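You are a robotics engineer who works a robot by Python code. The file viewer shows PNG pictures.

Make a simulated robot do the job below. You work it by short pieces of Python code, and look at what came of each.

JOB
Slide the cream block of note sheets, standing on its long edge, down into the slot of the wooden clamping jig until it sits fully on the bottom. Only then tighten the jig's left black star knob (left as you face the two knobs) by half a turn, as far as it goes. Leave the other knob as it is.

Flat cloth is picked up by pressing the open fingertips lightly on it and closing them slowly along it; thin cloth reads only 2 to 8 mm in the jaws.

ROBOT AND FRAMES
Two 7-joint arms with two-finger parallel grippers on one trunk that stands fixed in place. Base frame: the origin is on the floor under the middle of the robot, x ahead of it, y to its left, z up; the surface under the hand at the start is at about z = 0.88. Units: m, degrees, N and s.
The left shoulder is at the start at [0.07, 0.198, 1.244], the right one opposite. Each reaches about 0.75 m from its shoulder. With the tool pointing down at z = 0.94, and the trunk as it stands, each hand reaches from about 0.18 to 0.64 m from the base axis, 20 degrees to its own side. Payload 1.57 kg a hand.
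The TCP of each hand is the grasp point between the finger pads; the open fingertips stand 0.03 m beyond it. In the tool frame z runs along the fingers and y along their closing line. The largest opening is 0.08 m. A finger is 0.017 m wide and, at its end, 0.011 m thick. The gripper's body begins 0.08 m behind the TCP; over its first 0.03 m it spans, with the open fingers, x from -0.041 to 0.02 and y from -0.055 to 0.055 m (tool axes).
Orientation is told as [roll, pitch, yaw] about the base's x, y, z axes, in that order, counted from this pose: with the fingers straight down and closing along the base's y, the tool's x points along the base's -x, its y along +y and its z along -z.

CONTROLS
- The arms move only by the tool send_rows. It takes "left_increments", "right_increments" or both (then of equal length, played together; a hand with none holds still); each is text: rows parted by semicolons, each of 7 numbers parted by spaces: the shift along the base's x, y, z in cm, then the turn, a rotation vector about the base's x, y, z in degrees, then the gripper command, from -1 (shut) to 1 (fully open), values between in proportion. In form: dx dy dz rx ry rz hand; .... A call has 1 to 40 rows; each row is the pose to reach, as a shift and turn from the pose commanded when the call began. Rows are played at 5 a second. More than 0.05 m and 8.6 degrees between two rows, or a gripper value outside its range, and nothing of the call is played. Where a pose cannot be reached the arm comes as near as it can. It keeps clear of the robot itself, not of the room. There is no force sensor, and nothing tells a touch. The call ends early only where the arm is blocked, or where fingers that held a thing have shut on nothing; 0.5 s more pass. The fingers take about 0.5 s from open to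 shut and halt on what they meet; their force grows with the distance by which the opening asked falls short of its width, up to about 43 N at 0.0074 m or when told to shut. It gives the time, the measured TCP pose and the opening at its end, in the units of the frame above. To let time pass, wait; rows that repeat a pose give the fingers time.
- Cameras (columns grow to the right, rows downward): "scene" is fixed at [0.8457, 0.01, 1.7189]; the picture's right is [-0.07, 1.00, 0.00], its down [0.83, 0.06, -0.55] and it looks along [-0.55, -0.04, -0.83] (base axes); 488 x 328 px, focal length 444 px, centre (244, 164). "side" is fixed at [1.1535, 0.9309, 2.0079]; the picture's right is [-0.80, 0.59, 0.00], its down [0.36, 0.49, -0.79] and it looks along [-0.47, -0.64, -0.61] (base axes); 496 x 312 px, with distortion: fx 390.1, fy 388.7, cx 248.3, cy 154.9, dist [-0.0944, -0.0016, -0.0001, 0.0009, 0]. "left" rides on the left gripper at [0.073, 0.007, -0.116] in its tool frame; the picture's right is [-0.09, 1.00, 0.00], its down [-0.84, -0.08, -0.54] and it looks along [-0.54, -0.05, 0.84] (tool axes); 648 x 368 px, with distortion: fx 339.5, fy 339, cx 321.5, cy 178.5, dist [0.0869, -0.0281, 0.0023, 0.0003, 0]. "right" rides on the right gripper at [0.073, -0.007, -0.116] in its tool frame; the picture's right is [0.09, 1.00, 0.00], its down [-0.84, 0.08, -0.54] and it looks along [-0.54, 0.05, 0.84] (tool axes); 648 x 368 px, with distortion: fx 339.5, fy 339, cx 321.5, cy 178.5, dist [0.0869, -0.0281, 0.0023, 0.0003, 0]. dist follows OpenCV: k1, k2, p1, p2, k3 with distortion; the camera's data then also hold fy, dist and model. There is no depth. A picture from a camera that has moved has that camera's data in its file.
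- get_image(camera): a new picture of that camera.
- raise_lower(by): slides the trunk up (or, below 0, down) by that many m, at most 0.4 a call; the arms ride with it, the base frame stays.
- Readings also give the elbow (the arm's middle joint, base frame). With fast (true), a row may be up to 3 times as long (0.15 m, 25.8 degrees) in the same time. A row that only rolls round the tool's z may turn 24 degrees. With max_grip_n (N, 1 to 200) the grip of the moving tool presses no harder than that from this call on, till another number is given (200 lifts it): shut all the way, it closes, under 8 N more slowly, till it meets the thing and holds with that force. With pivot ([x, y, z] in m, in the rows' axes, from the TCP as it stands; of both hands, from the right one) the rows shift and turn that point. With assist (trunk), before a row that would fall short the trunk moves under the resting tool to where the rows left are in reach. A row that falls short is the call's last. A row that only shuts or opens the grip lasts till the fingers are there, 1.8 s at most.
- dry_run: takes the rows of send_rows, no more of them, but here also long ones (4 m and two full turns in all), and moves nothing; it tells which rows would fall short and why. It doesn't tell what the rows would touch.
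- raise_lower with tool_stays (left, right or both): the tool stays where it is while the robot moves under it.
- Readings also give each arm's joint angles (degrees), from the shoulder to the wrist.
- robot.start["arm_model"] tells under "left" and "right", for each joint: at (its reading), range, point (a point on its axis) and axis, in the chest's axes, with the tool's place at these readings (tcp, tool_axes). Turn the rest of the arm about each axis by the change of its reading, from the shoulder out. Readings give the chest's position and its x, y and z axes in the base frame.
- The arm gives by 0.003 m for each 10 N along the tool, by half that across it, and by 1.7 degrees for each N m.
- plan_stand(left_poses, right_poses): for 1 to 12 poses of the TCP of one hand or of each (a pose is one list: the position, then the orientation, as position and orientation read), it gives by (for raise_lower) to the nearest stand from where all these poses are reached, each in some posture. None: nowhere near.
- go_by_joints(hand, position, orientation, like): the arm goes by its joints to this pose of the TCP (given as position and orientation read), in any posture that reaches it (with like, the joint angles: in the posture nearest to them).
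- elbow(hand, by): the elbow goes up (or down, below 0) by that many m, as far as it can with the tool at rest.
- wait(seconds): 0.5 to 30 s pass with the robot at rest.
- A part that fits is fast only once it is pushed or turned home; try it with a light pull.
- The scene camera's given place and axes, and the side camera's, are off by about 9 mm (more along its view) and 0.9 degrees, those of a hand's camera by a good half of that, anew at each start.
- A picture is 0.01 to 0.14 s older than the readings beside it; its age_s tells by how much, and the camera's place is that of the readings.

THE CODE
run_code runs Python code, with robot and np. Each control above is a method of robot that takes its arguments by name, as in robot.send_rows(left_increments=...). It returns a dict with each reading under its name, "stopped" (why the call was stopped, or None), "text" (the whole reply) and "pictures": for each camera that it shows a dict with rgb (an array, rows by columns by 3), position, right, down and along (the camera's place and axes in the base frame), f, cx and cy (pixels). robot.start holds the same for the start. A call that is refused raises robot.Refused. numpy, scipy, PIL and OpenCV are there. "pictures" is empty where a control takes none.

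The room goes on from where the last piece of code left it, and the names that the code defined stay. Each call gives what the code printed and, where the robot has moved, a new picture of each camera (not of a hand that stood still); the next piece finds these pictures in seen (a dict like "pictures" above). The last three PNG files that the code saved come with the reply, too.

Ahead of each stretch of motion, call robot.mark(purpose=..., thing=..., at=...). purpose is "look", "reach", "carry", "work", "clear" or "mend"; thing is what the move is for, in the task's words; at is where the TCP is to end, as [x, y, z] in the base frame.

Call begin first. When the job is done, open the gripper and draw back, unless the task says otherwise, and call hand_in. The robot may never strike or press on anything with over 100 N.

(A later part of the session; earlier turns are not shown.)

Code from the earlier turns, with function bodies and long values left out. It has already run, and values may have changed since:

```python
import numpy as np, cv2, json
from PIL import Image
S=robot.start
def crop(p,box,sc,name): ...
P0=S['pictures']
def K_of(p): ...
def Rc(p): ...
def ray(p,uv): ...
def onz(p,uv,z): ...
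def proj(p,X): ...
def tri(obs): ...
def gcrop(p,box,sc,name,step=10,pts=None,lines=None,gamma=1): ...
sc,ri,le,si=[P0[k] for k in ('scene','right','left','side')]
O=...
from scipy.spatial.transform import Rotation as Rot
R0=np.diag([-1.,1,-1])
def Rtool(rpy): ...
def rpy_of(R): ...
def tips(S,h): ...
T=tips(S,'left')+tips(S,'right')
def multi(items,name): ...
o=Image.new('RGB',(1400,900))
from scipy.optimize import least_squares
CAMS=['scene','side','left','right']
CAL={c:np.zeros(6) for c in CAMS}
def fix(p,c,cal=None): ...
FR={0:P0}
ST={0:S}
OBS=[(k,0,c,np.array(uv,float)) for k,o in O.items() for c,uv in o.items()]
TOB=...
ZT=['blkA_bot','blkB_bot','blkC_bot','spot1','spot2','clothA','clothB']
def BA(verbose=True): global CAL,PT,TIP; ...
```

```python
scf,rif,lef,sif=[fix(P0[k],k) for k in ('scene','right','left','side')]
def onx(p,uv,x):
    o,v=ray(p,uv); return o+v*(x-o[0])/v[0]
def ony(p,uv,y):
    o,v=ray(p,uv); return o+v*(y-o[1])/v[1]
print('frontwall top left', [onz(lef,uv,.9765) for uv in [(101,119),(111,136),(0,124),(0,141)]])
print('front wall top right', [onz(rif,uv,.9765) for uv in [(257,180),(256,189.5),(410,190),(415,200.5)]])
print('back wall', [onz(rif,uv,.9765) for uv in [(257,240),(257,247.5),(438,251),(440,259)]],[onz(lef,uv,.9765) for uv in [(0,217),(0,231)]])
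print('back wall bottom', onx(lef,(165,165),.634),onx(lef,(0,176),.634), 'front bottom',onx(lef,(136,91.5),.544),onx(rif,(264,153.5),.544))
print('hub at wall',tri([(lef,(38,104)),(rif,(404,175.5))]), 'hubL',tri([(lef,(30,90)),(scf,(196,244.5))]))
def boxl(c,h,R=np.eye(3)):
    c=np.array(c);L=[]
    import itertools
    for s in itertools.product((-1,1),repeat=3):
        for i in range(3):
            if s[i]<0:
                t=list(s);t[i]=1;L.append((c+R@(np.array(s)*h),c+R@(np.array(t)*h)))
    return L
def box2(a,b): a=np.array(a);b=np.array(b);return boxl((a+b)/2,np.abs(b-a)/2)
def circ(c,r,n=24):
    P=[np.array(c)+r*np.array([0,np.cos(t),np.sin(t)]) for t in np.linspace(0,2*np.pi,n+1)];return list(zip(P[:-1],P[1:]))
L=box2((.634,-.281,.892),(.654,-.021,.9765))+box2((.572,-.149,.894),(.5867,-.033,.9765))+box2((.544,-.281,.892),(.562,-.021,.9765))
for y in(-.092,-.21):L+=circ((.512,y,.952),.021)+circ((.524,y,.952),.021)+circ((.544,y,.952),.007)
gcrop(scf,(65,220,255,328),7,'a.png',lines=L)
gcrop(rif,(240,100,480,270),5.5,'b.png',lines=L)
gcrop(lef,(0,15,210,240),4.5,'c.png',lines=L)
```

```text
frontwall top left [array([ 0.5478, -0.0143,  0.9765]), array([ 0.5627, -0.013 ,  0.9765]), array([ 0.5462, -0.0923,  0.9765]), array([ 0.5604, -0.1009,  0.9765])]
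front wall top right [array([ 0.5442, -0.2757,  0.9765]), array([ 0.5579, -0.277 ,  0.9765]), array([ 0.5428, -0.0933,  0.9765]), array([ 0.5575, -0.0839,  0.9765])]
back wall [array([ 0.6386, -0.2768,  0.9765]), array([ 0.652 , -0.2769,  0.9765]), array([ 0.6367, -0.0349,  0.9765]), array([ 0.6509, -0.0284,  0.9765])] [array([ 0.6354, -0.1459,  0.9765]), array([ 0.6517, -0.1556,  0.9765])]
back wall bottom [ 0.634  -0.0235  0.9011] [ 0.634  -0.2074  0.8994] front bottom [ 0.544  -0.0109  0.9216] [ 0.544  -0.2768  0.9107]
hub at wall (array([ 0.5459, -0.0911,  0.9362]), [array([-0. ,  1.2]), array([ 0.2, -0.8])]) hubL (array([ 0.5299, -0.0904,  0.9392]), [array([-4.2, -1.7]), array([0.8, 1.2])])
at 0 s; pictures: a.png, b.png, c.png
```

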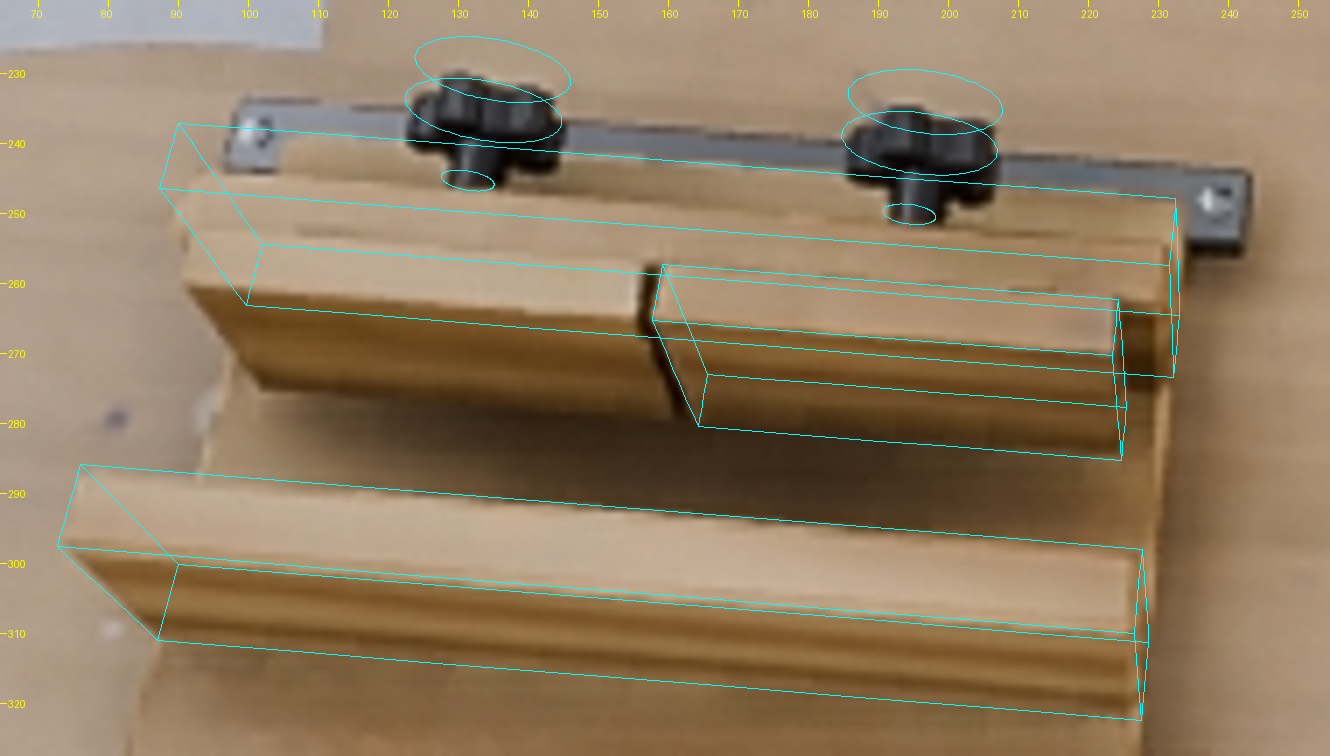

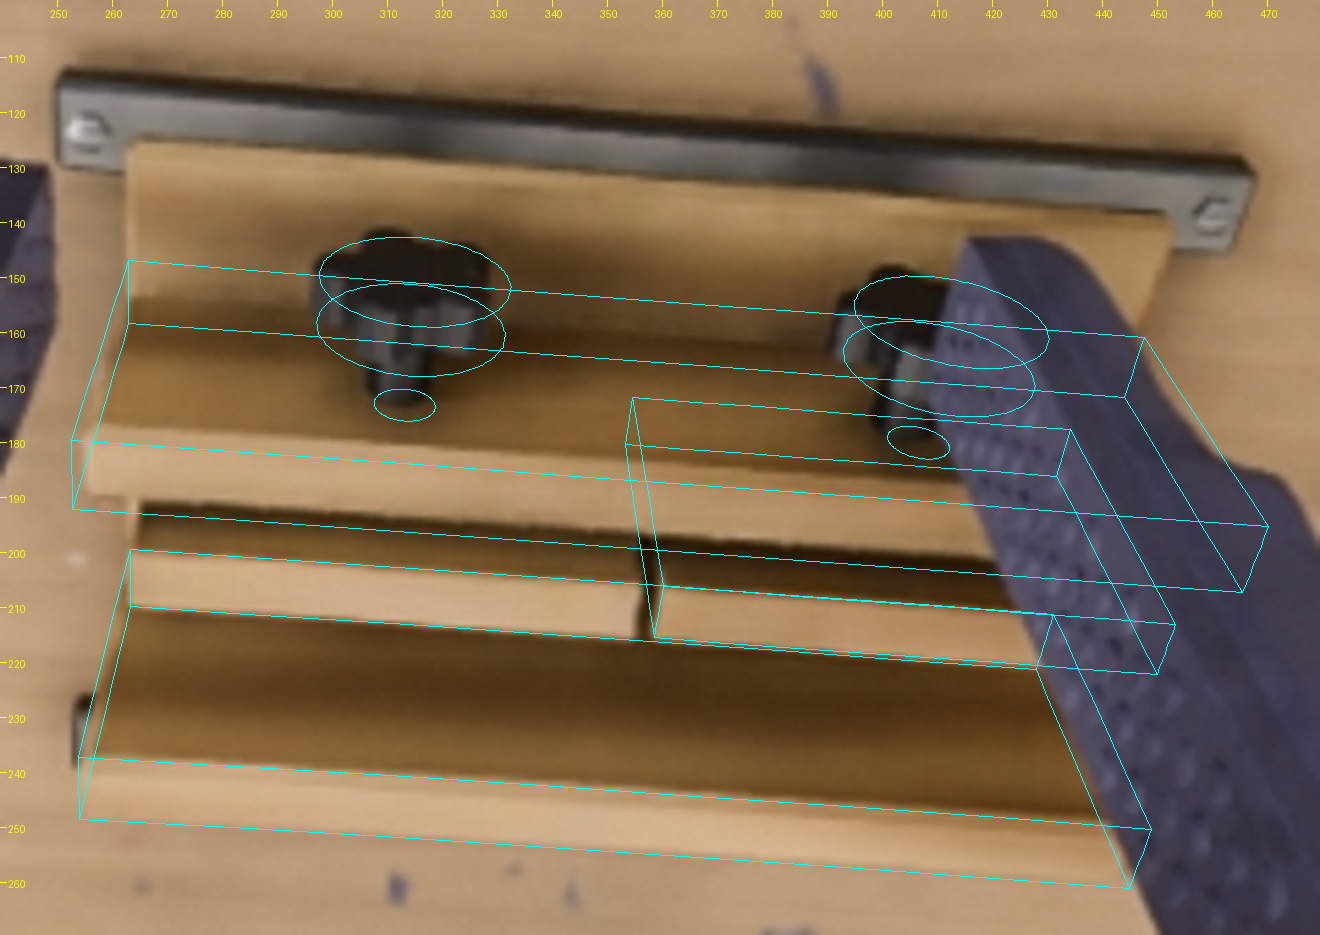

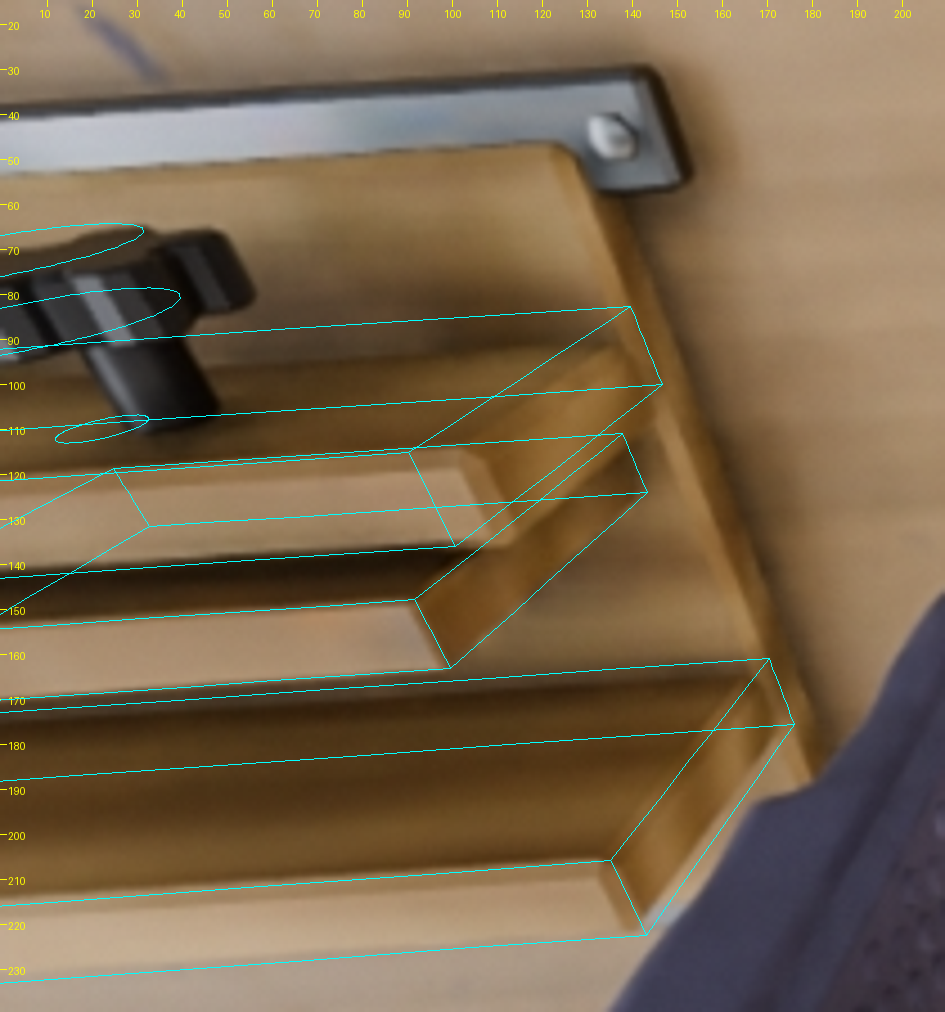

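```python
AM=S['arm_model']
def fk(h,q,st=None,full=False):
    st=st or S;m=AM[h];R=np.eye(3);t=np.zeros(3);P=[]
    for i in range(7):
        p=np.array(m['point'][i]);a=np.array(m['axis'][i]);a=a/np.linalg.norm(a)
        P.append(R@p+t)
        Ri=Rot.from_rotvec(a*np.radians(q[i]-m['at'][i])).as_matrix()
        t=R@(p-Ri@p)+t;R=R@Ri
    C=np.array(st['chest axes']).T;c=np.array(st['chest position'])
    out=(C@(R@m['tcp']+t)+c,C@R@np.array(m['tool_axes']).T)
    return out+([C@p+c for p in P],) if full else out
print(fk('right',S['right_joint angles']),fk('left',S['left_joint angles']))
for e in(2,5,10,15,20,25,30,40):
    q=list(S['right_joint angles']);q[3]=e;P=fk('right',q,full=True)[2];print(e,np.linalg.norm(P[5]-P[1]),P[1])
for y in(-.11,-.135,-.151):
    print(y,robot.plan_stand(right_poses=[[.317,.023,.995,0,0,-33],[.6105,y,1.11,0,0,-90],[.6105,y,1.012,0,0,-90]])['text'])
```

```text
(array([ 0.3985, -0.2063,  1.1961]), array([[-1.    ,  0.0017,  0.0005],
       [ 0.0017,  1.    ,  0.0004],
       [-0.0005,  0.0004, -1.    ]])) (array([0.5232, 0.1668, 1.1318]), array([[-1.    , -0.0018,  0.0019],
       [-0.0018,  1.    ,  0.0007],
       [-0.0019,  0.0007, -1.    ]]))
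2 0.5380824944584983 [ 0.0712 -0.1982  1.2435]
5 0.5377203524464944 [ 0.0712 -0.1982  1.2435]
10 0.5363018064194137 [ 0.0712 -0.1982  1.2435]
15 0.5338670820614445 [ 0.0712 -0.1982  1.2435]
20 0.5304208774561976 [ 0.0712 -0.1982  1.2435]
25 0.5259698450917742 [ 0.0712 -0.1982  1.2435]
30 0.5205225812595163 [ 0.0712 -0.1982  1.2435]
40 0.5066833792442154 [ 0.0712 -0.1982  1.2435]
-0.11 by: None
-0.135 by: None
-0.151 by: None
at 0 s; pictures: scene, side
```

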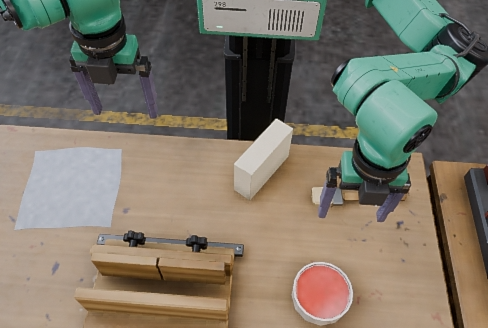

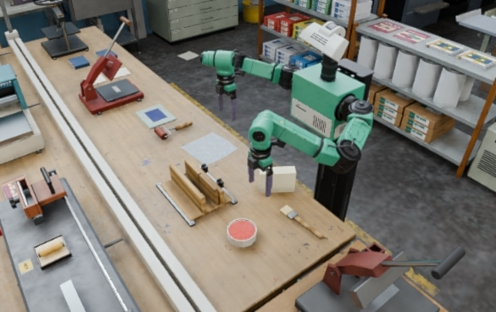

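```python
CMD={'p':np.array(S['right_position']),'R':Rtool([0,0,0])}
def rows_of(poses):
    out=[]
    for p,R,g in poses:
        d=(np.array(p)-CMD['p'])*100;r=Rot.from_matrix(R@CMD['R'].T).as_rotvec(degrees=True)
        out.append(' '.join('%.3f'%v for v in [*d,*r,g]))
    return '; '.join(out)
def Ry(a):return Rot.from_euler('y',a,degrees=True).as_matrix()
def Rx(a):return Rot.from_euler('x',a,degrees=True).as_matrix()
def Rz(a):return Rot.from_euler('z',a,degrees=True).as_matrix()
Rg=Rtool([0,0,-32.7]);G=np.array([.3167,.0231,.9927]);DB=G[2]-.8795
def slotpose(xb,y,zb,tilt,yaw=-90):
    R=Ry(-tilt)@Rtool([0,0,yaw]); return np.array([xb,y,zb])-R[:,2]*DB,R
for y in(-.135,-.151):
  for t in(1,1.5,2,3):
    poses=[(G+[0,0,.07],Rg,1),(G,Rg,1),(G+[0,0,.12],Rg,1),(*slotpose(.6105,y,.992,4),1),(*slotpose(.6105,y,.965,3.5),1),(*slotpose(.611,y,.93,(t+3)/2),1),(*slotpose(.6105+.039*np.radians(t),y,.899,t),1)]
    print(y,t,robot.dry_run(right_increments=rows_of(poses))['text'])
```

```text
-0.135 1 every row is in reach
-0.135 1.5 every row is in reach
-0.135 2 every row is in reach
-0.135 3 every row is in reach
-0.151 1 every row is in reach
-0.151 1.5 every row is in reach
-0.151 2 every row is in reach
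-0.151 3 every row is in reach
at 0 s; pictures: scene, side
```

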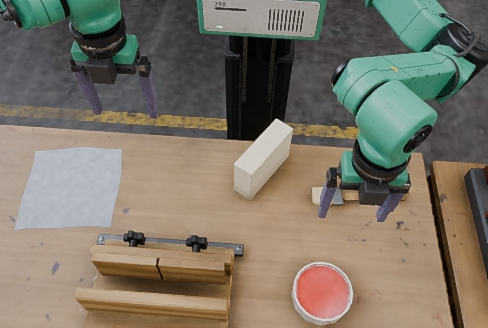

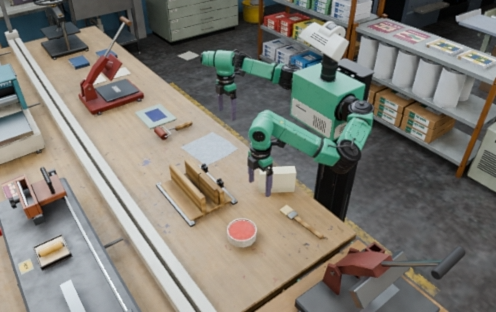

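```python
pre=[(G+[0,0,.07],Rg,1),(G,Rg,1),(G+[0,0,.12],Rg,1),(*slotpose(.6105,-.135,.992,4),1)]
for dx in(0,.003,.006,.01):
    print(dx,robot.dry_run(right_increments=rows_of(pre+[(*slotpose(.6105+dx,-.135,.899,0),1)]))['text'])
KC=np.array([.523,-.091,.938])
def knobpose(th,lean,back=0.012):
    R=Rx(th)@Ry(-lean)@Rtool([0,0,0]);return KC-R[:,2]*back,R
for lean in(25,35,45,55):
    poses=pre+[(*slotpose(.611,-.135,.899,1.5),1),(*slotpose(.611,-.135,.96,3),1),(*knobpose(-20,lean,.12),1),(*knobpose(-41,lean),1),(*knobpose(0,lean),1),(*knobpose(55,lean),1),(*knobpose(0,lean),1),(*knobpose(-55,lean),1),(*knobpose(45,lean),1)]
    print(lean,robot.dry_run(right_increments=rows_of(poses))['text'])
```

```text
0 right hand would fall short: row 5 (row 5: joint 4 at its end (1 is at the shoulder); short by 0.012 m and 1.0 degrees; another posture of the arm reaches the last pose; with assist the robot looks for a place from which the rows are in reach)
0.003 right hand would fall short: row 5 (row 5: joint 4 at its end (1 is at the shoulder); short by 0.021 m and 1.0 degrees; another posture of the arm reaches the last pose; with assist the robot looks for a place from which the rows are in reach)
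0.006 right hand would fall short: row 5 (row 5: joint 4 at its end (1 is at the shoulder); short by 0.025 m and 1.0 degrees; another posture of the arm reaches the last pose; with assist the robot looks for a place from which the rows are in reach)
0.01 right hand would fall short: row 5 (row 5: joint 4 at its end (1 is at the shoulder); short by 0.037 m and 2.0 degrees; no clear posture reaches the last pose from here; it does with the tool turned by [0.0, -15.0, 0.0] degrees about the base axes; with assist the robot looks for a place from which the rows are in reach)
25 every row is in reach
35 every row is in reach
45 every row is in reach
55 right hand would fall short: row 10, 11 (row 10: joint 5 at its end (1 is at the shoulder); short by 0.005 m and 40.0 degrees; another posture of the arm reaches the last pose; with assist the robot looks for a place from which the rows are in reach)
at 0 s; pictures: scene, side
```

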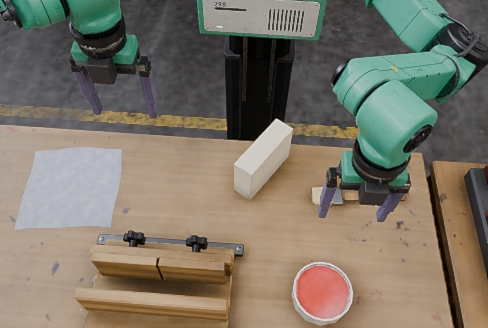

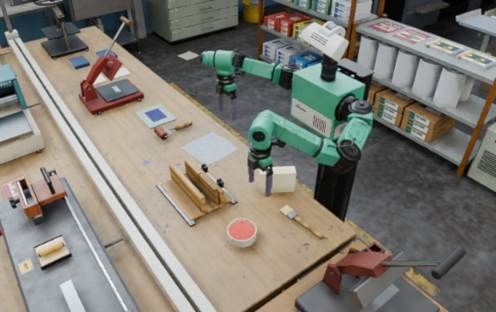

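```python
from scipy.spatial.transform import Slerp
from scipy.interpolate import PchipInterpolator
CMD['g']=1.
def ease(n):
    t=np.arange(1,n+1)/n;return .5-.5*np.cos(np.pi*t)
def path(wps,n):
    W=[(CMD['p'],CMD['R'],CMD['g'])]+list(wps)
    V=np.array([[*w[0],*Rot.from_matrix(w[1]@CMD['R'].T).as_rotvec(),w[2]] for w in W])
    d=np.linalg.norm(np.diff(V[:,:3],axis=0),axis=1)+.1*np.linalg.norm(np.diff(V[:,3:6],axis=0),axis=1)+1e-5
    s=np.r_[0,np.cumsum(d)]/d.sum()
    Q=PchipInterpolator(s,V)(ease(n))
    return [(q[:3],Rot.from_rotvec(q[3:6]).as_matrix()@CMD['R'],float(np.clip(q[6],-1,1))) for q in Q]
def snap():
    f=max(FR)+1;FR[f]={}
    for c in('scene','side','right','left'):
        r=robot.get_image(camera=c);FR[f][c]=r['pictures'][c]
    ST[f]=LAST;return f
def go(poses,**kw):
    global LAST
    r=robot.send_rows(right_increments=rows_of(poses),**kw);LAST=r
    CMD['p'],CMD['R'],CMD['g']=np.array(poses[-1][0]),poses[-1][1],poses[-1][2]
    print(r['text']);print('stopped',r['stopped'],'cmd',CMD['p'],rpy_of(CMD['R']))
    return r
pp=path([(G+[0,0,.06],Rg,1)],12)
print(robot.dry_run(right_increments=rows_of(pp))['text'])
robot.mark(purpose='reach',thing='cream block of note sheets',at=[float(v) for v in G])
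go(pp);print(snap())
```

```text
every row is in reach
clock: 3.4
left_position: [0.5252, 0.1664, 1.1301]
left_orientation: [0.0, 0.1, 0.1]
left_grip_width: 0.0796
left_joint angles: [82.2, 33.5, -60.7, 88.0, 81.9, -114.5, 51.1]
left_elbow: [0.2925, 0.3164, 1.2267]
right_position: [0.3166, 0.0234, 1.0546]
right_orientation: [0.1, 0.1, -32.8]
right_grip_width: 0.0801
right_joint angles: [96.5, 21.4, -92.1, 105.5, -84.4, 88.5, -63.4]
right_elbow: [0.3106, -0.2629, 1.2703]
right joints allow a turn about the tool's z of: [240.0, -100.0]
trunk travel left (down, up): [-0.817, 0.123]
chest position: [0.0037, -0.0, 1.243]
chest axes: [[1.0, 0.0, -0.003], [0.0, 1.0, -0.0005], [0.003, 0.0005, 1.0]]
stopped None cmd [0.3167 0.0231 1.0527] [  0.    0.  -32.7]
1
at 3 s; pictures: scene, right, side
```

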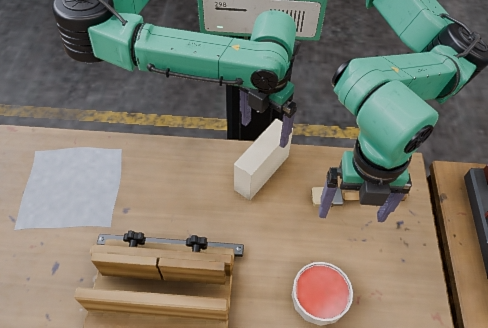

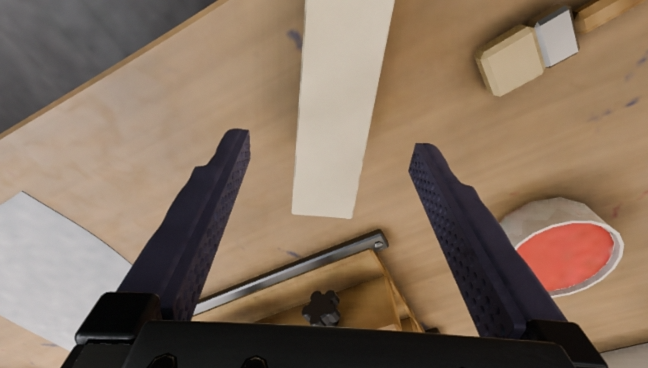

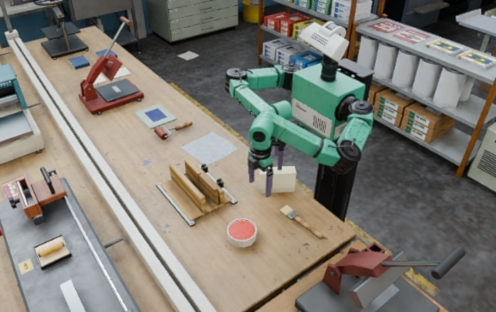

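```python
r1=fix(FR[1]['right'],'right');s1=fix(FR[1]['scene'],'scene')
pts=[PT[k] for k in PT]
gcrop(r1,(270,190,450,345),7,'a.png',pts=pts)
gcrop(r1,(0,0,648,368),2,'b.png',pts=pts,step=50)
gcrop(s1,(225,85,315,175),9,'c.png',pts=tips(ST[1],'right'))
def edge(p,a,b,w=4,n=15,sign=0,ch=None):
    im=np.asarray(p['rgb']).astype(np.float32);g=im.mean(2) if ch is None else im@np.array(ch,np.float32)
    from scipy.ndimage import map_coordinates,gaussian_filter1d
    a=np.array(a,float);b=np.array(b,float);t=(b-a)/np.linalg.norm(b-a);nn=np.array([-t[1],t[0]]);out=[]
    s=np.arange(-w-2,w+2.01,.1)
    for c in np.linspace(a,b,n):
        pr=np.mean([map_coordinates(g,((c+k*t)[None]+s[:,None]*nn)[:,::-1].T,order=1,mode='nearest') for k in(-2,-1,0,1,2)],0)
        d=gaussian_filter1d(pr,6,order=1);d=np.abs(d) if sign==0 else d*sign
        d[np.abs(s)>w]=-1e9;out.append(c+s[np.argmax(d)]*nn)
    return np.array(out)
for a,b in(((305,5),(292,208)),((393.5,5),(353,212))):
    E=np.array([onz(r1,uv,.9832) for uv in edge(r1,a,b,ch=(0,0,1))]);loc=(E-G)@Rg
    print(np.polyfit(loc[:,0],loc[:,1],1),loc[[0,-1]])
E=np.array([onz(r1,uv,.9832) for uv in edge(r1,(296,214),(348,218),ch=(0,0,1),n=4)]);print((E-G)@Rg)
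print(FR[1]['right']['position'],Rtool(ST[1]['right_orientation']).T@(FR[1]['right']['position']-ST[1]['right_position']),Rtool(S['right_orientation']).T@(FR[0]['right']['position']-S['right_position']))
```

```text
[ 0.0188 -0.0201] [[ 0.0592 -0.0193  0.0095]
 [-0.0674 -0.0212  0.0095]]
[0.0184 0.0231] [[ 0.0627  0.0243  0.0095]
 [-0.0672  0.0217  0.0095]]
[[-0.0726 -0.0178  0.0095]
 [-0.0727 -0.0055  0.0095]
 [-0.0727  0.0069  0.0095]
 [-0.0733  0.0193  0.0095]]
[0.2507 0.0577 1.1695] [ 0.0742 -0.0067 -0.1148] [ 0.0729 -0.0057 -0.1162]
at 3 s; pictures: a.png, b.png, c.png
```

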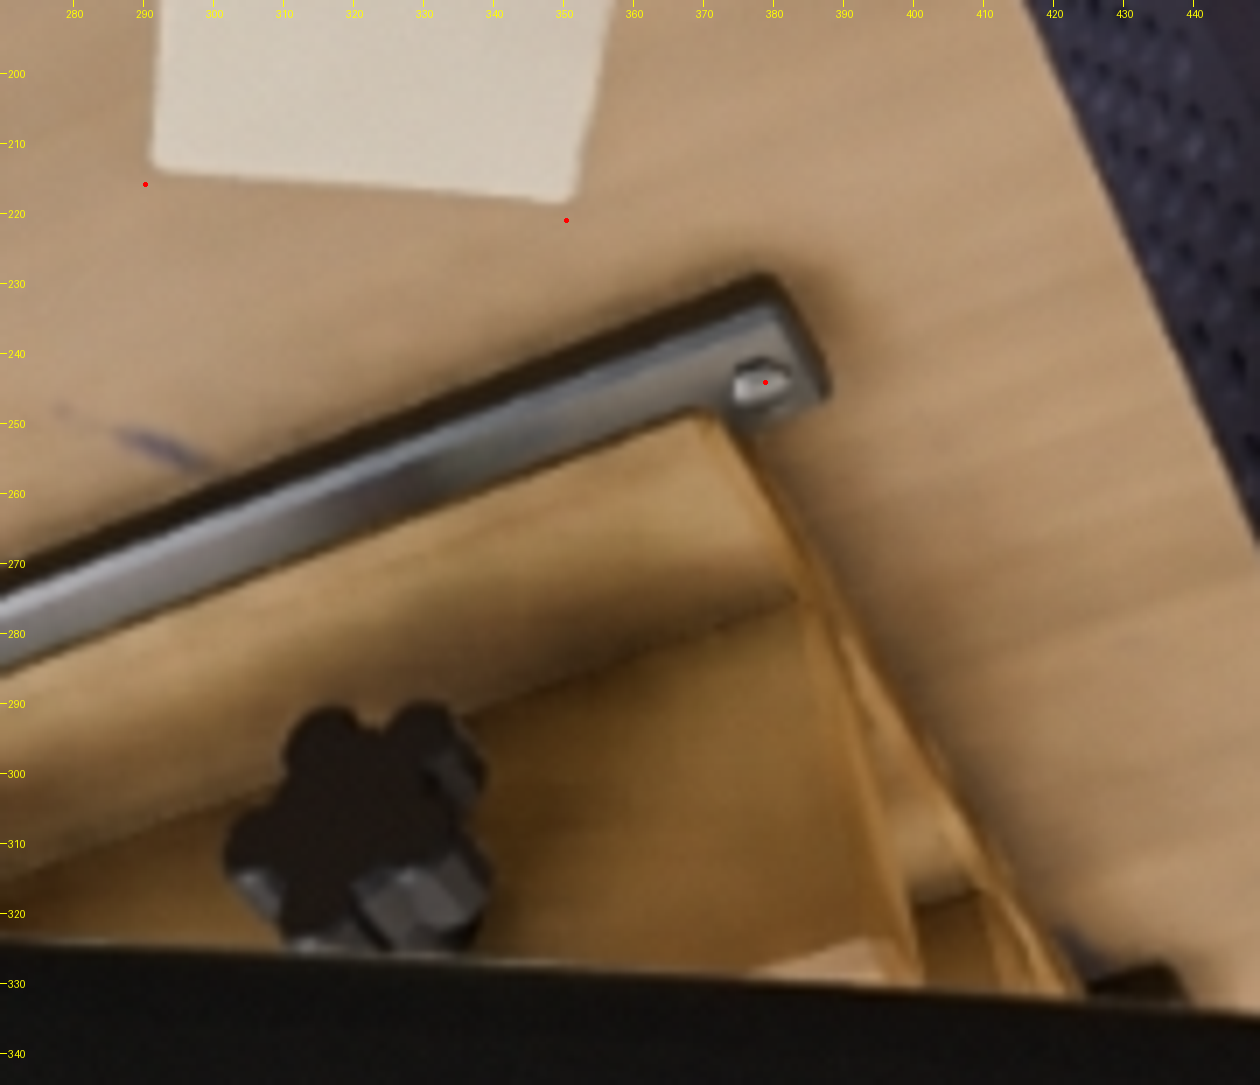

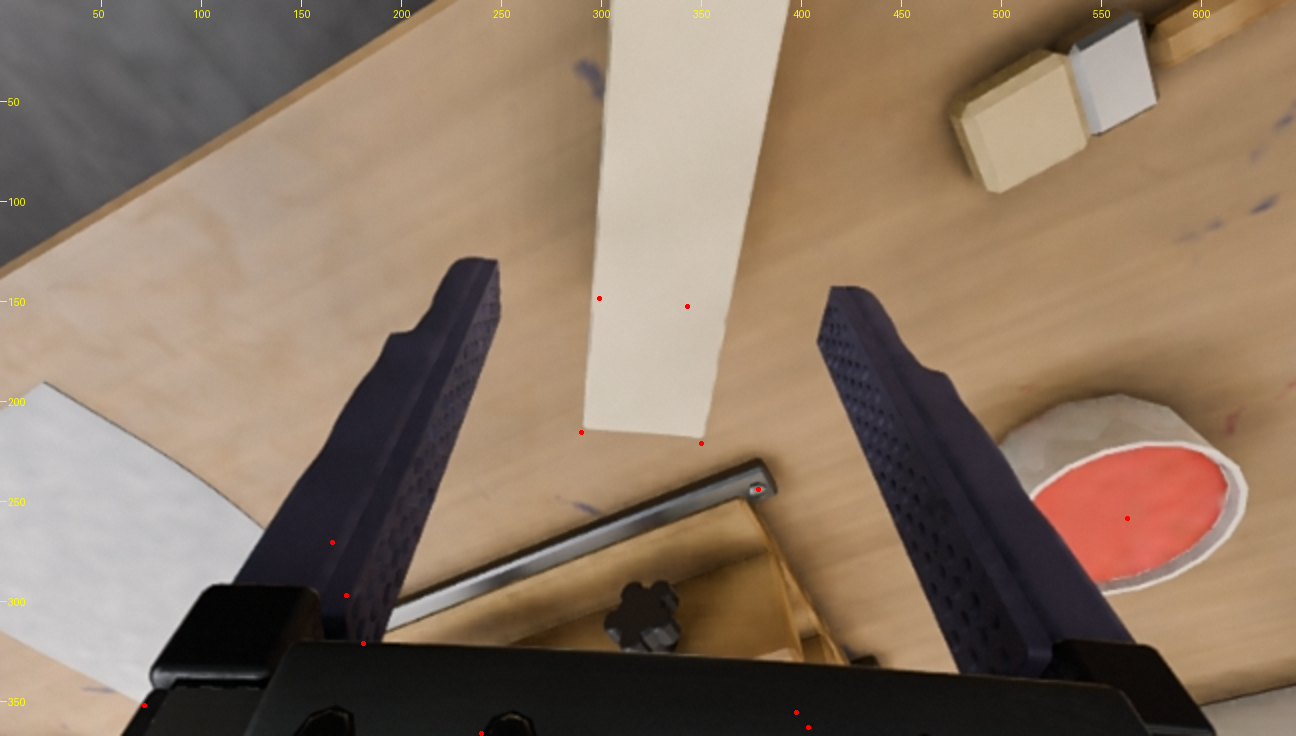

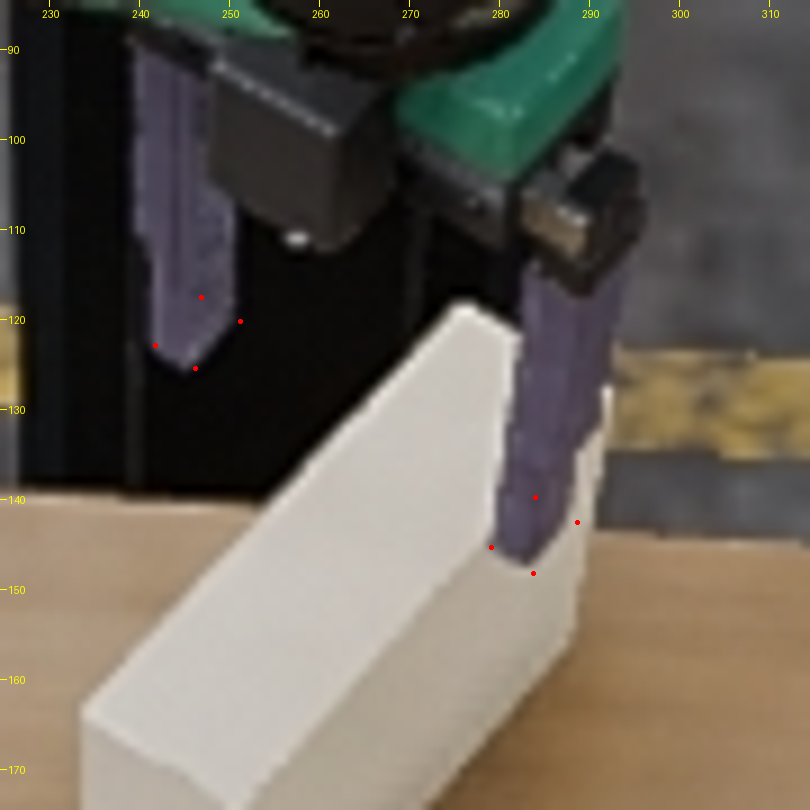

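```python
def add(f,c,**k):
    for n,uv in k.items():OBS.append((n,f,c,np.array(uv,float)))
add(1,'right',blkA_top=(290.8,185.7),blkB_top=(351.5,190.7),screwL=(378.3,244.3),bowl=(563,258))
OBS[-4]=('blkA_top',1,'right',np.array([290.8,213.8]));OBS[-3]=('blkB_top',1,'right',np.array([351.5,218.8]))
add(1,'right',ink=(292.5,253.5));add(0,'right',ink=(389,115.5));add(0,'left',ink=(28,25.5));ZT.append('ink')
add(1,'right',clothC=(22,190.5));add(0,'scene',clothC=(122,149))
TOB+=[(1,'scene','right',(-1,-1,.0045),(243.5,124.3),.7),(1,'scene','right',(-1,1,.0045),(281,146.3),.7)]
BA()
r1=fix(FR[1]['right'],'right');s0=fix(FR[0]['scene'],'scene')
zt=(PT['blkA_top'][2]+PT['blkB_top'][2])/2
for p,a,b,w in((r1,(305,5),(292,208),4),(r1,(393.5,5),(353,212),4),(s0,(236,160.3),(272,121.5),2),(fix(FR[0]['right'],'right'),(555,64),(625,3),3)):
    E=np.array([onz(p,uv,zt) for uv in edge(p,a,b,w=w,ch=(0,0,1))]);loc=(E-G)@Rg
    print(np.polyfit(loc[:,0],loc[:,1],1))
```

```text
bowl 0 scene [-0.1615 -1.2158]
tip 0 left left [1.2048 0.4087]
tip 0 scene right [-1.2798 -0.4005]
cost 28.750761488368248 [0.0078 0.0292 0.8775]
scene [  3.9958  -1.2065 -11.2519] [-0.419   0.3715 -0.6574]
side [ 0.98   -0.4599 -1.02  ] [-0.1257  0.643   0.102 ]
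left [-1.191  -5.66   10.3463] [ 0.2958 -0.2686 -0.3772]
right [-5.6528 -1.8169 -5.4514] [ 0.7016 -0.2197  0.3102]
backL_far [ 0.6512 -0.0232  0.9766]
backL_near [ 0.6358 -0.0241  0.9754]
blkA_bot [ 0.3668 -0.0343  0.8776]
blkA_top [ 0.3669 -0.0346  0.9817]
blkB_bot [0.3909 0.0015 0.8775]
blkB_top [0.391  0.0016 0.9819]
blkC_bot [0.2662 0.0831 0.8775]
blkC_top [0.2655 0.0824 0.981 ]
blkD_top [0.2403 0.046  0.9806]
bowl [0.5868 0.1505 0.9136]
clothA [ 0.4776 -0.2831  0.8778]
clothB [ 0.4991 -0.4787  0.8779]
clothC [ 0.2806 -0.3032  0.878 ]
gap_far [ 0.5862 -0.1511  0.9765]
gap_near [ 0.5716 -0.1519  0.9752]
ink [ 0.4879 -0.1117  0.8763]
plateL_far [ 0.5859 -0.0328  0.9766]
plateL_near [ 0.5714 -0.0334  0.9767]
plateR_far [ 0.5863 -0.2683  0.976 ]
plateR_near [ 0.5718 -0.2685  0.9751]
screwL [ 0.5089 -0.013   0.889 ]
screwR [ 0.5093 -0.2906  0.8905]
spot1 [ 0.4366 -0.2592  0.8777]
spot2 [ 0.6479 -0.2982  0.8772]
[ 0.0181 -0.0201]
[0.0186 0.0234]
[ 0.0023 -0.0217]
[0.0158 0.0233]
at 3 s; pictures: none, as the robot has not moved
```

```python
G=np.array([.3167,.0231,.9915])+Rg@[.001,.001,0];Rg=Rtool([0,0,-33.5])
pp=path([(G,Rg,1)],6)+[(G,Rg,-1)]
go(pp);print(snap())
```

```text
clock: 6.1
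left_position: [0.5256, 0.1668, 1.1299]
left_orientation: [0.0, 0.2, 0.1]
left_grip_width: 0.0796
left_joint angles: [82.2, 33.5, -60.7, 88.0, 81.9, -114.5, 51.1]
left_elbow: [0.2925, 0.3164, 1.2267]
right_position: [0.3152, 0.0245, 0.9929]
right_orientation: [-0.2, 0.1, -33.6]
right_grip_width: 0.0437
right_joint angles: [90.5, 20.4, -97.8, 104.6, -91.5, 82.6, -62.0]
right_elbow: [0.3132, -0.2603, 1.2409]
right joints allow a turn about the tool's z of: [230.0, -110.0]
trunk travel left (down, up): [-0.817, 0.123]
chest position: [0.0042, 0.0004, 1.243]
chest axes: [[1.0, 0.0, -0.0034], [0.0, 1.0, -0.0008], [0.0034, 0.0008, 1.0]]
stopped None cmd [0.3164 0.0245 0.9915] [  0.    0.  -33.5]
2
at 6 s; pictures: scene, right, side
```

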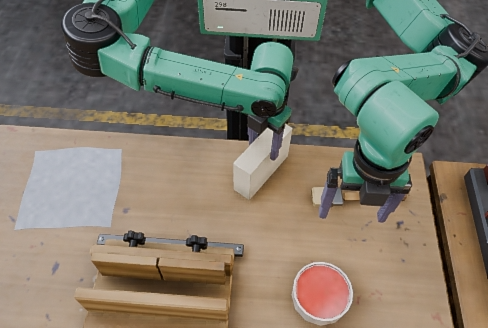

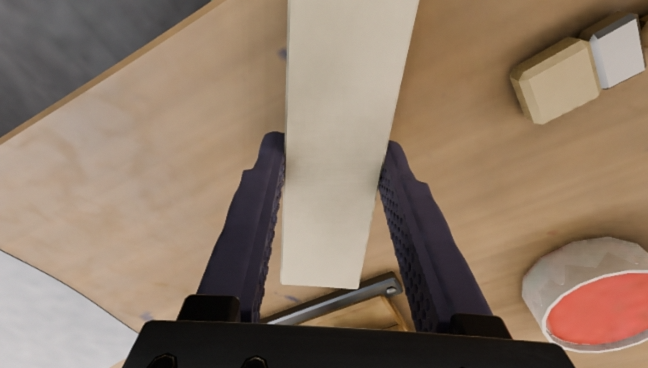

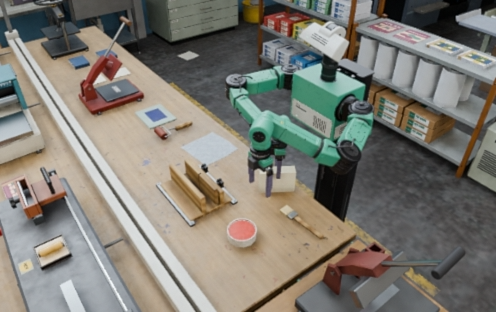

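```python
DB=.1143
H,RH=slotpose(.6103,-.135,.990,4)
pp=path([(G+[.004,-.002,.05],Rg,-1),(np.array([.385,-.025,1.118]),Ry(-1)@Rtool([0,0,-55]),-1),(np.array([.53,-.11,1.122]),Ry(-3.5)@Rtool([0,0,-86]),-1),(H,RH,-1)],20)
print(robot.dry_run(right_increments=rows_of(pp))['text'])
robot.mark(purpose='carry',thing='cream block of note sheets into the slot of the clamping jig',at=[.607,-.135,1.013])
go(pp);print(snap())
```

```text
every row is in reach
clock: 11.4
left_position: [0.5253, 0.1665, 1.1293]
left_orientation: [0.0, 0.2, 0.1]
left_grip_width: 0.0796
left_joint angles: [82.1, 33.7, -60.6, 88.5, 82.0, -114.5, 51.3]
left_elbow: [0.294, 0.3147, 1.2249]
right_position: [0.6008, -0.1331, 1.1042]
right_orientation: [4.1, 0.2, -90.2]
right_grip_width: 0.0437
right_joint angles: [98.8, 15.7, -92.7, 31.2, -86.3, 92.8, -74.2]
right_elbow: [0.3137, -0.2399, 1.2833]
right joints allow a turn about the tool's z of: [240.0, -90.0]
trunk travel left (down, up): [-0.817, 0.123]
chest position: [0.0055, 0.0, 1.2433]
chest axes: [[1.0, 0.0, -0.0044], [0.0, 1.0, 0.0001], [0.0044, -0.0001, 1.0]]
stopped None cmd [ 0.6023 -0.135   1.104 ] [  4.  -0. -90.]
3
at 11 s; pictures: scene, right, side
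```

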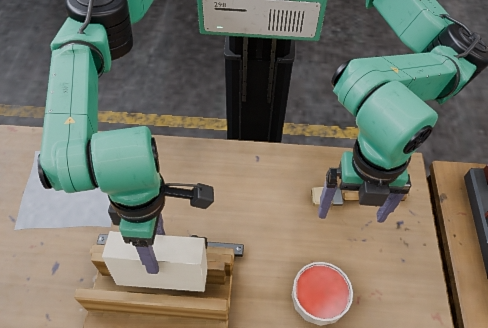

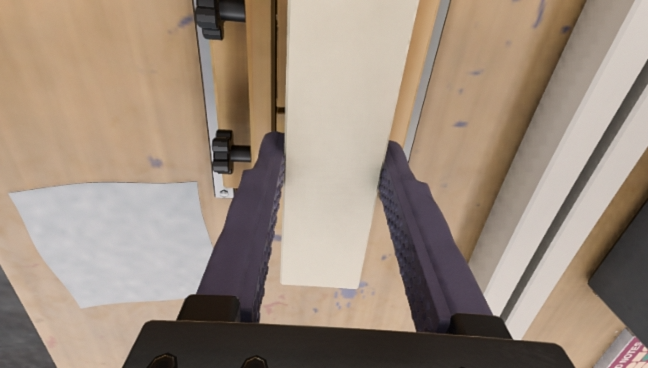

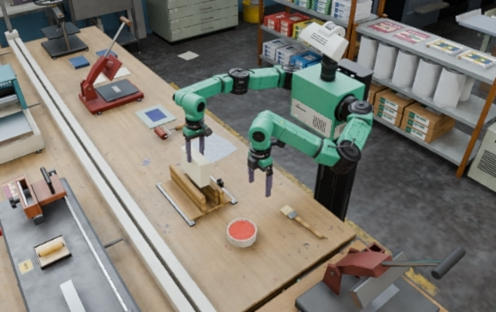

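```python
def tcp_cam(f):
    p=FR[f]['right'];Rct=Rc(FR[0]['right'])@Rtool([0.1,0.1,-0.2])
    R=Rtool(ST[f]['right_orientation']);return np.array(p['position'])-R@[.073,-.007,-.116]
for f in FR:print(f,ST[f]['right_position'],tcp_cam(f),fk('right',ST[f]['right_joint angles'],ST[f])[0],(Rc(FR[f]['right'])@Rtool(ST[f]['right_orientation']))[[0,2]].ravel())
def blockl(f):
    R=Rtool(ST[f]['right_orientation']);p=(np.array(ST[f]['right_position'])+tcp_cam(f))/2
    return boxl(p+R@[0,0,DB-.0525],np.array([.074,.022,.0525]),R)
r3=fix(FR[3]['right'],'right');s3=fix(FR[3]['scene'],'scene');d3=fix(FR[3]['side'],'side')
J=box2((.6335,-.281,.899),(.6535,-.021,.976))+box2((.5715,-.149,.90),(.586,-.033,.976))+box2((.5715,-.2685,.90),(.586,-.153,.976))+box2((.547,-.281,.899),(.567,-.021,.967))
gcrop(s3,(65,220,255,328),7,'a.png',lines=blockl(3))
gcrop(r3,(170,0,330,210),5,'t1.jpg',lines=J,pts=[PT['screwR']]);gcrop(r3,(170,0,330,210),5,'t2.jpg');multi(['t1.jpg','t2.jpg'],'b.png')
gcrop(s3,(65,220,255,328),7,'c.png')
```

```text
0 [0.4004, -0.2073, 1.195] [ 0.4005 -0.206   1.1952] [ 0.3985 -0.2063  1.1961] [ 0.0966  0.9953 -0.0003 -0.5392  0.0526  0.8405]
1 [0.3166, 0.0234, 1.0546] [0.3158 0.0243 1.0534] [0.3132 0.0238 1.0556] [ 0.0936  0.9956  0.0011 -0.5421  0.0501  0.8388]
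2 [0.3152, 0.0245, 0.9929] [0.3164 0.025  0.992 ] [0.3131 0.0247 0.9936] [ 0.0893  0.996  -0.0003 -0.5405  0.0487  0.8399]
3 [0.6008, -0.1331, 1.1042] [ 0.6009 -0.1333  1.1052] [ 0.5975 -0.1334  1.1065] [ 0.0908  0.9959 -0.0008 -0.5388  0.0498  0.841 ]
at 11 s; pictures: a.png, b.png, c.png
```

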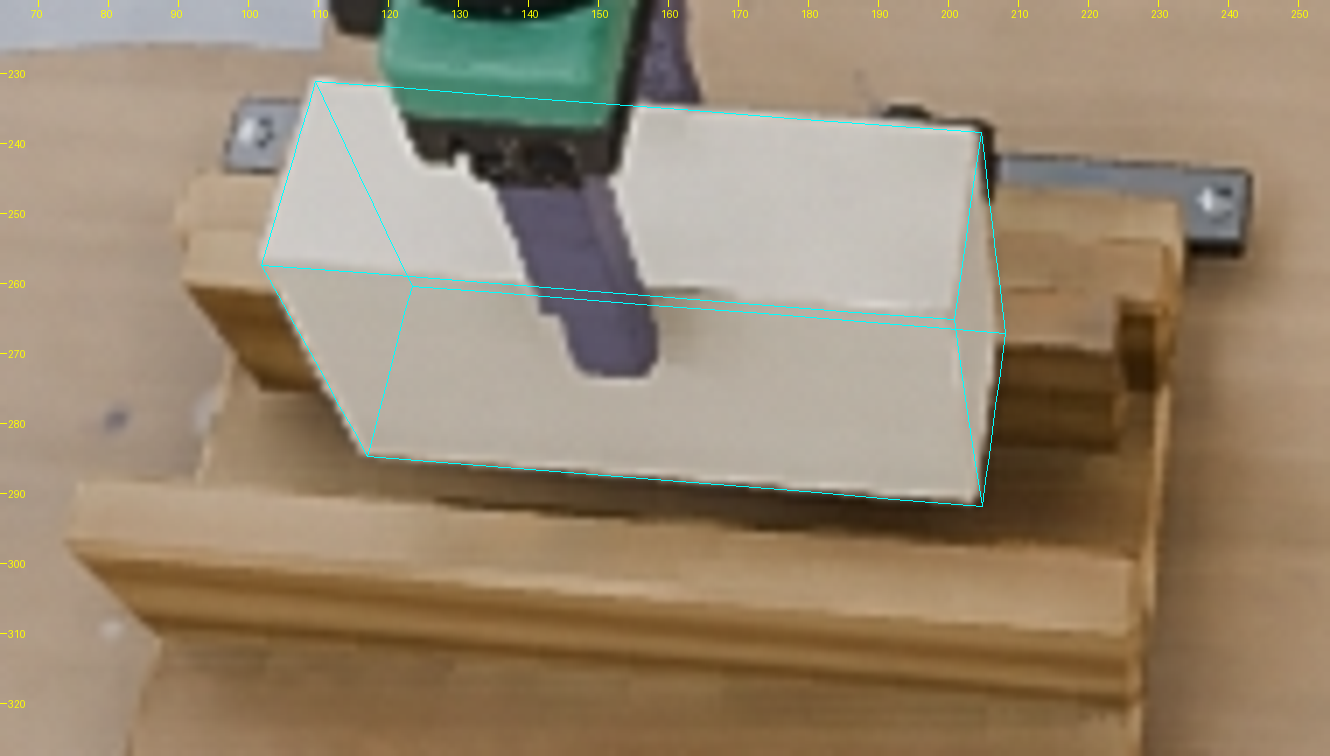

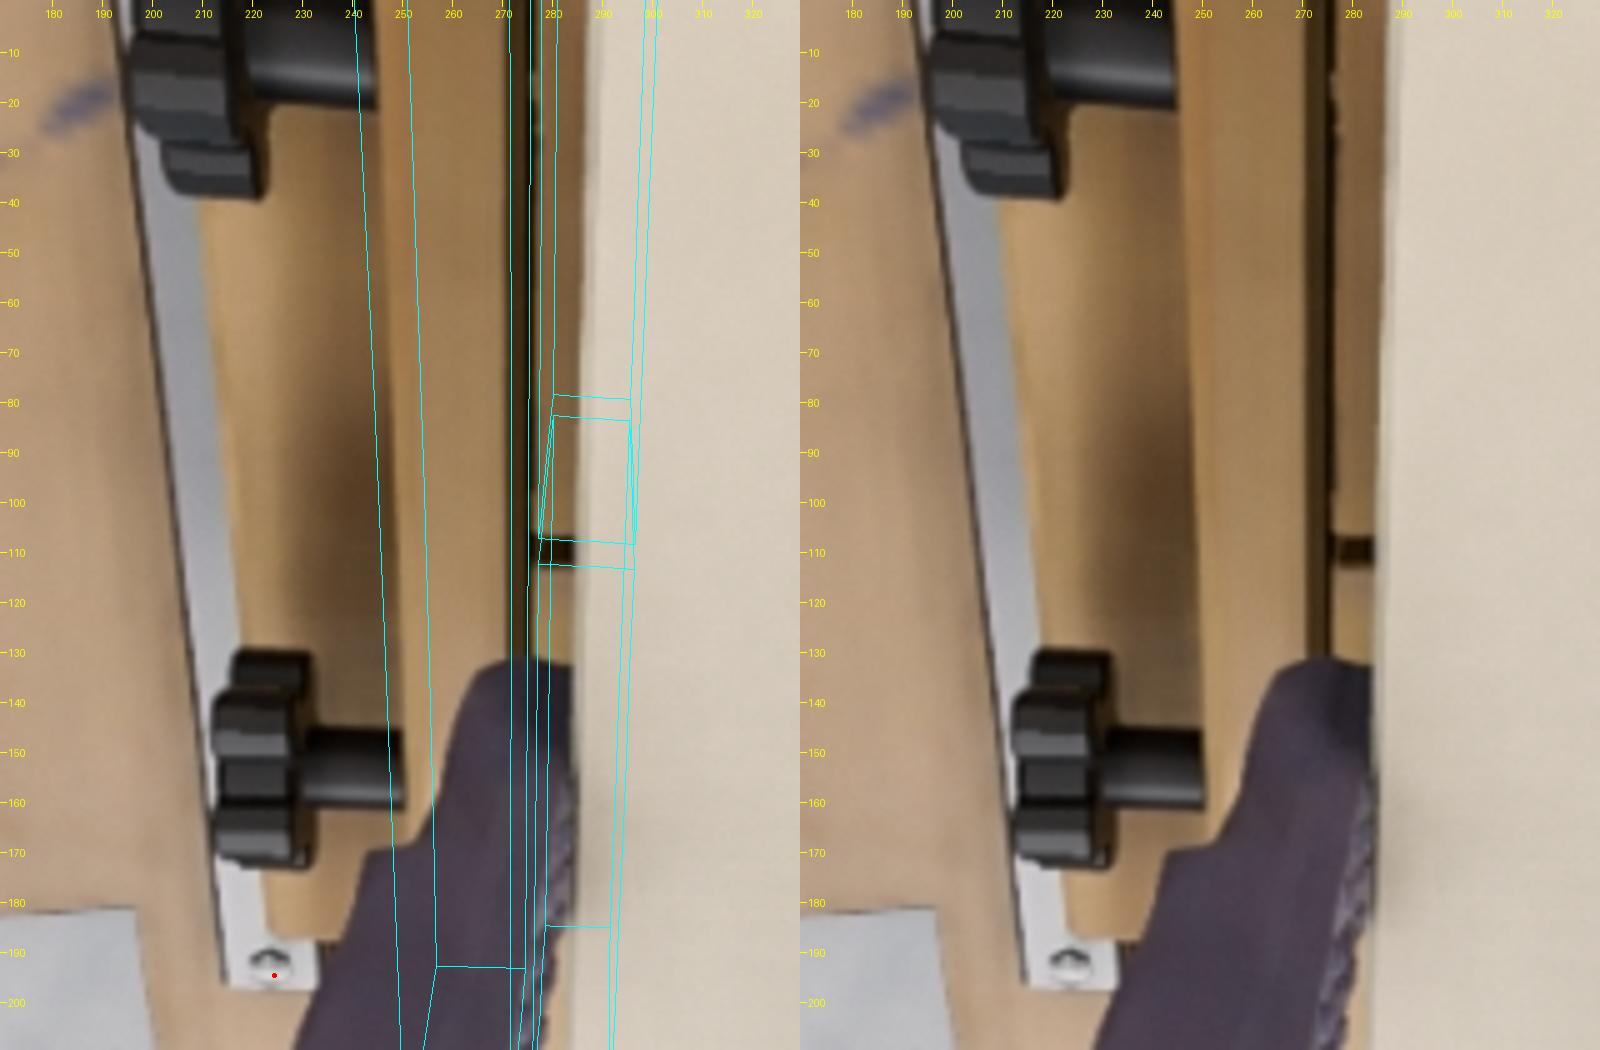

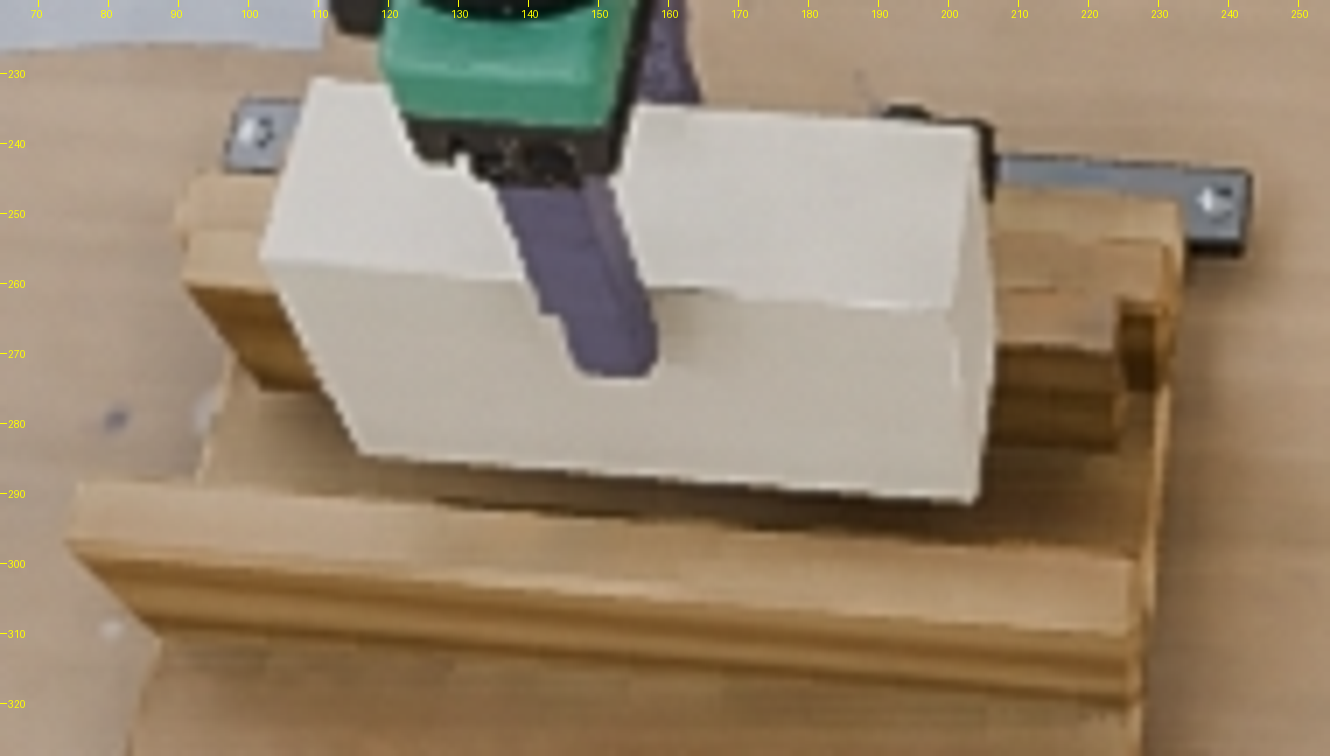

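```python
def xline(p,a,b,z,**k):
    E=np.array([onz(p,uv,z) for uv in edge(p,a,b,**k)]);c=np.polyfit(E[:,1]+.135,E[:,0],1);return 'x=%.4f yaw=%.2f rms=%.4f'%(c[1],-np.degrees(c[0]),np.std(np.polyval(c,E[:,1]+.135)-E[:,0]))
s0=fix(FR[0]['scene'],'scene');r0=fix(FR[0]['right'],'right');l0=fix(FR[0]['left'],'left');l3=fix(FR[3]['left'],'left')
print('blk far bottom',xline(s3,(120,284.6),(200,291),.9915,w=2,sign=-1))
print('blk near top',xline(s3,(165,234.8),(200,237.3),1.093,w=2,sign=1,ch=(0,0,1)))
print('back near top',xline(s3,(110,290.6),(220,299),.976,w=2,sign=1))
print('plate far top',xline(s0,(95,260.3),(220,269.7),.976,w=2,sign=-1))
print('plate near top r3',xline(r3,(276.5,5),(276,100),.976,w=1.5,sign=-1))
print('blk top r3 near',xline(r3,(287,5),(284.5,120),1.093,w=3,sign=-1,ch=(0,0,1)),'far',xline(r3,(418,5),(393,120),1.096,w=4,sign=1,ch=(0,0,1)))
print('r0 plate near',xline(r0,(270,200),(415,209.5),.976,w=2,sign=1),'far',xline(r0,(270,210),(415,220),.976,w=2,sign=-1),'back chamfer',xline(r0,(270,238),(430,248.3),.974,w=2,sign=1))
print('l0 plate near',xline(l0,(5,153),(85,148),.976,w=2,sign=1),'far',xline(l0,(5,169.5),(90,163.5),.976,w=2,sign=-1),'back chamfer',xline(l0,(5,213.5),(125,205.5),.974,w=2,sign=1))
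gcrop(l3,(0,60,210,290),4.5,'a.png',lines=blockl(3))
```

```text
blk far bottom x=0.6304 yaw=0.05 rms=0.0002
blk near top x=0.5786 yaw=0.43 rms=0.0002
back near top x=0.6362 yaw=0.47 rms=0.0004
plate far top x=0.5862 yaw=0.20 rms=0.0002
plate near top r3 x=0.5708 yaw=0.09 rms=0.0001
blk top r3 near x=0.5782 yaw=-0.20 rms=0.0000 far x=0.6219 yaw=-0.37 rms=0.0000
r0 plate near x=0.5711 yaw=0.13 rms=0.0003 far x=0.5864 yaw=0.17 rms=0.0002 back chamfer x=0.6332 yaw=0.16 rms=0.0001
l0 plate near x=0.5701 yaw=-1.03 rms=0.0002 far x=0.5860 yaw=-0.30 rms=0.0001 back chamfer x=0.6333 yaw=-0.35 rms=0.0001
at 11 s; pictures: a.png
```

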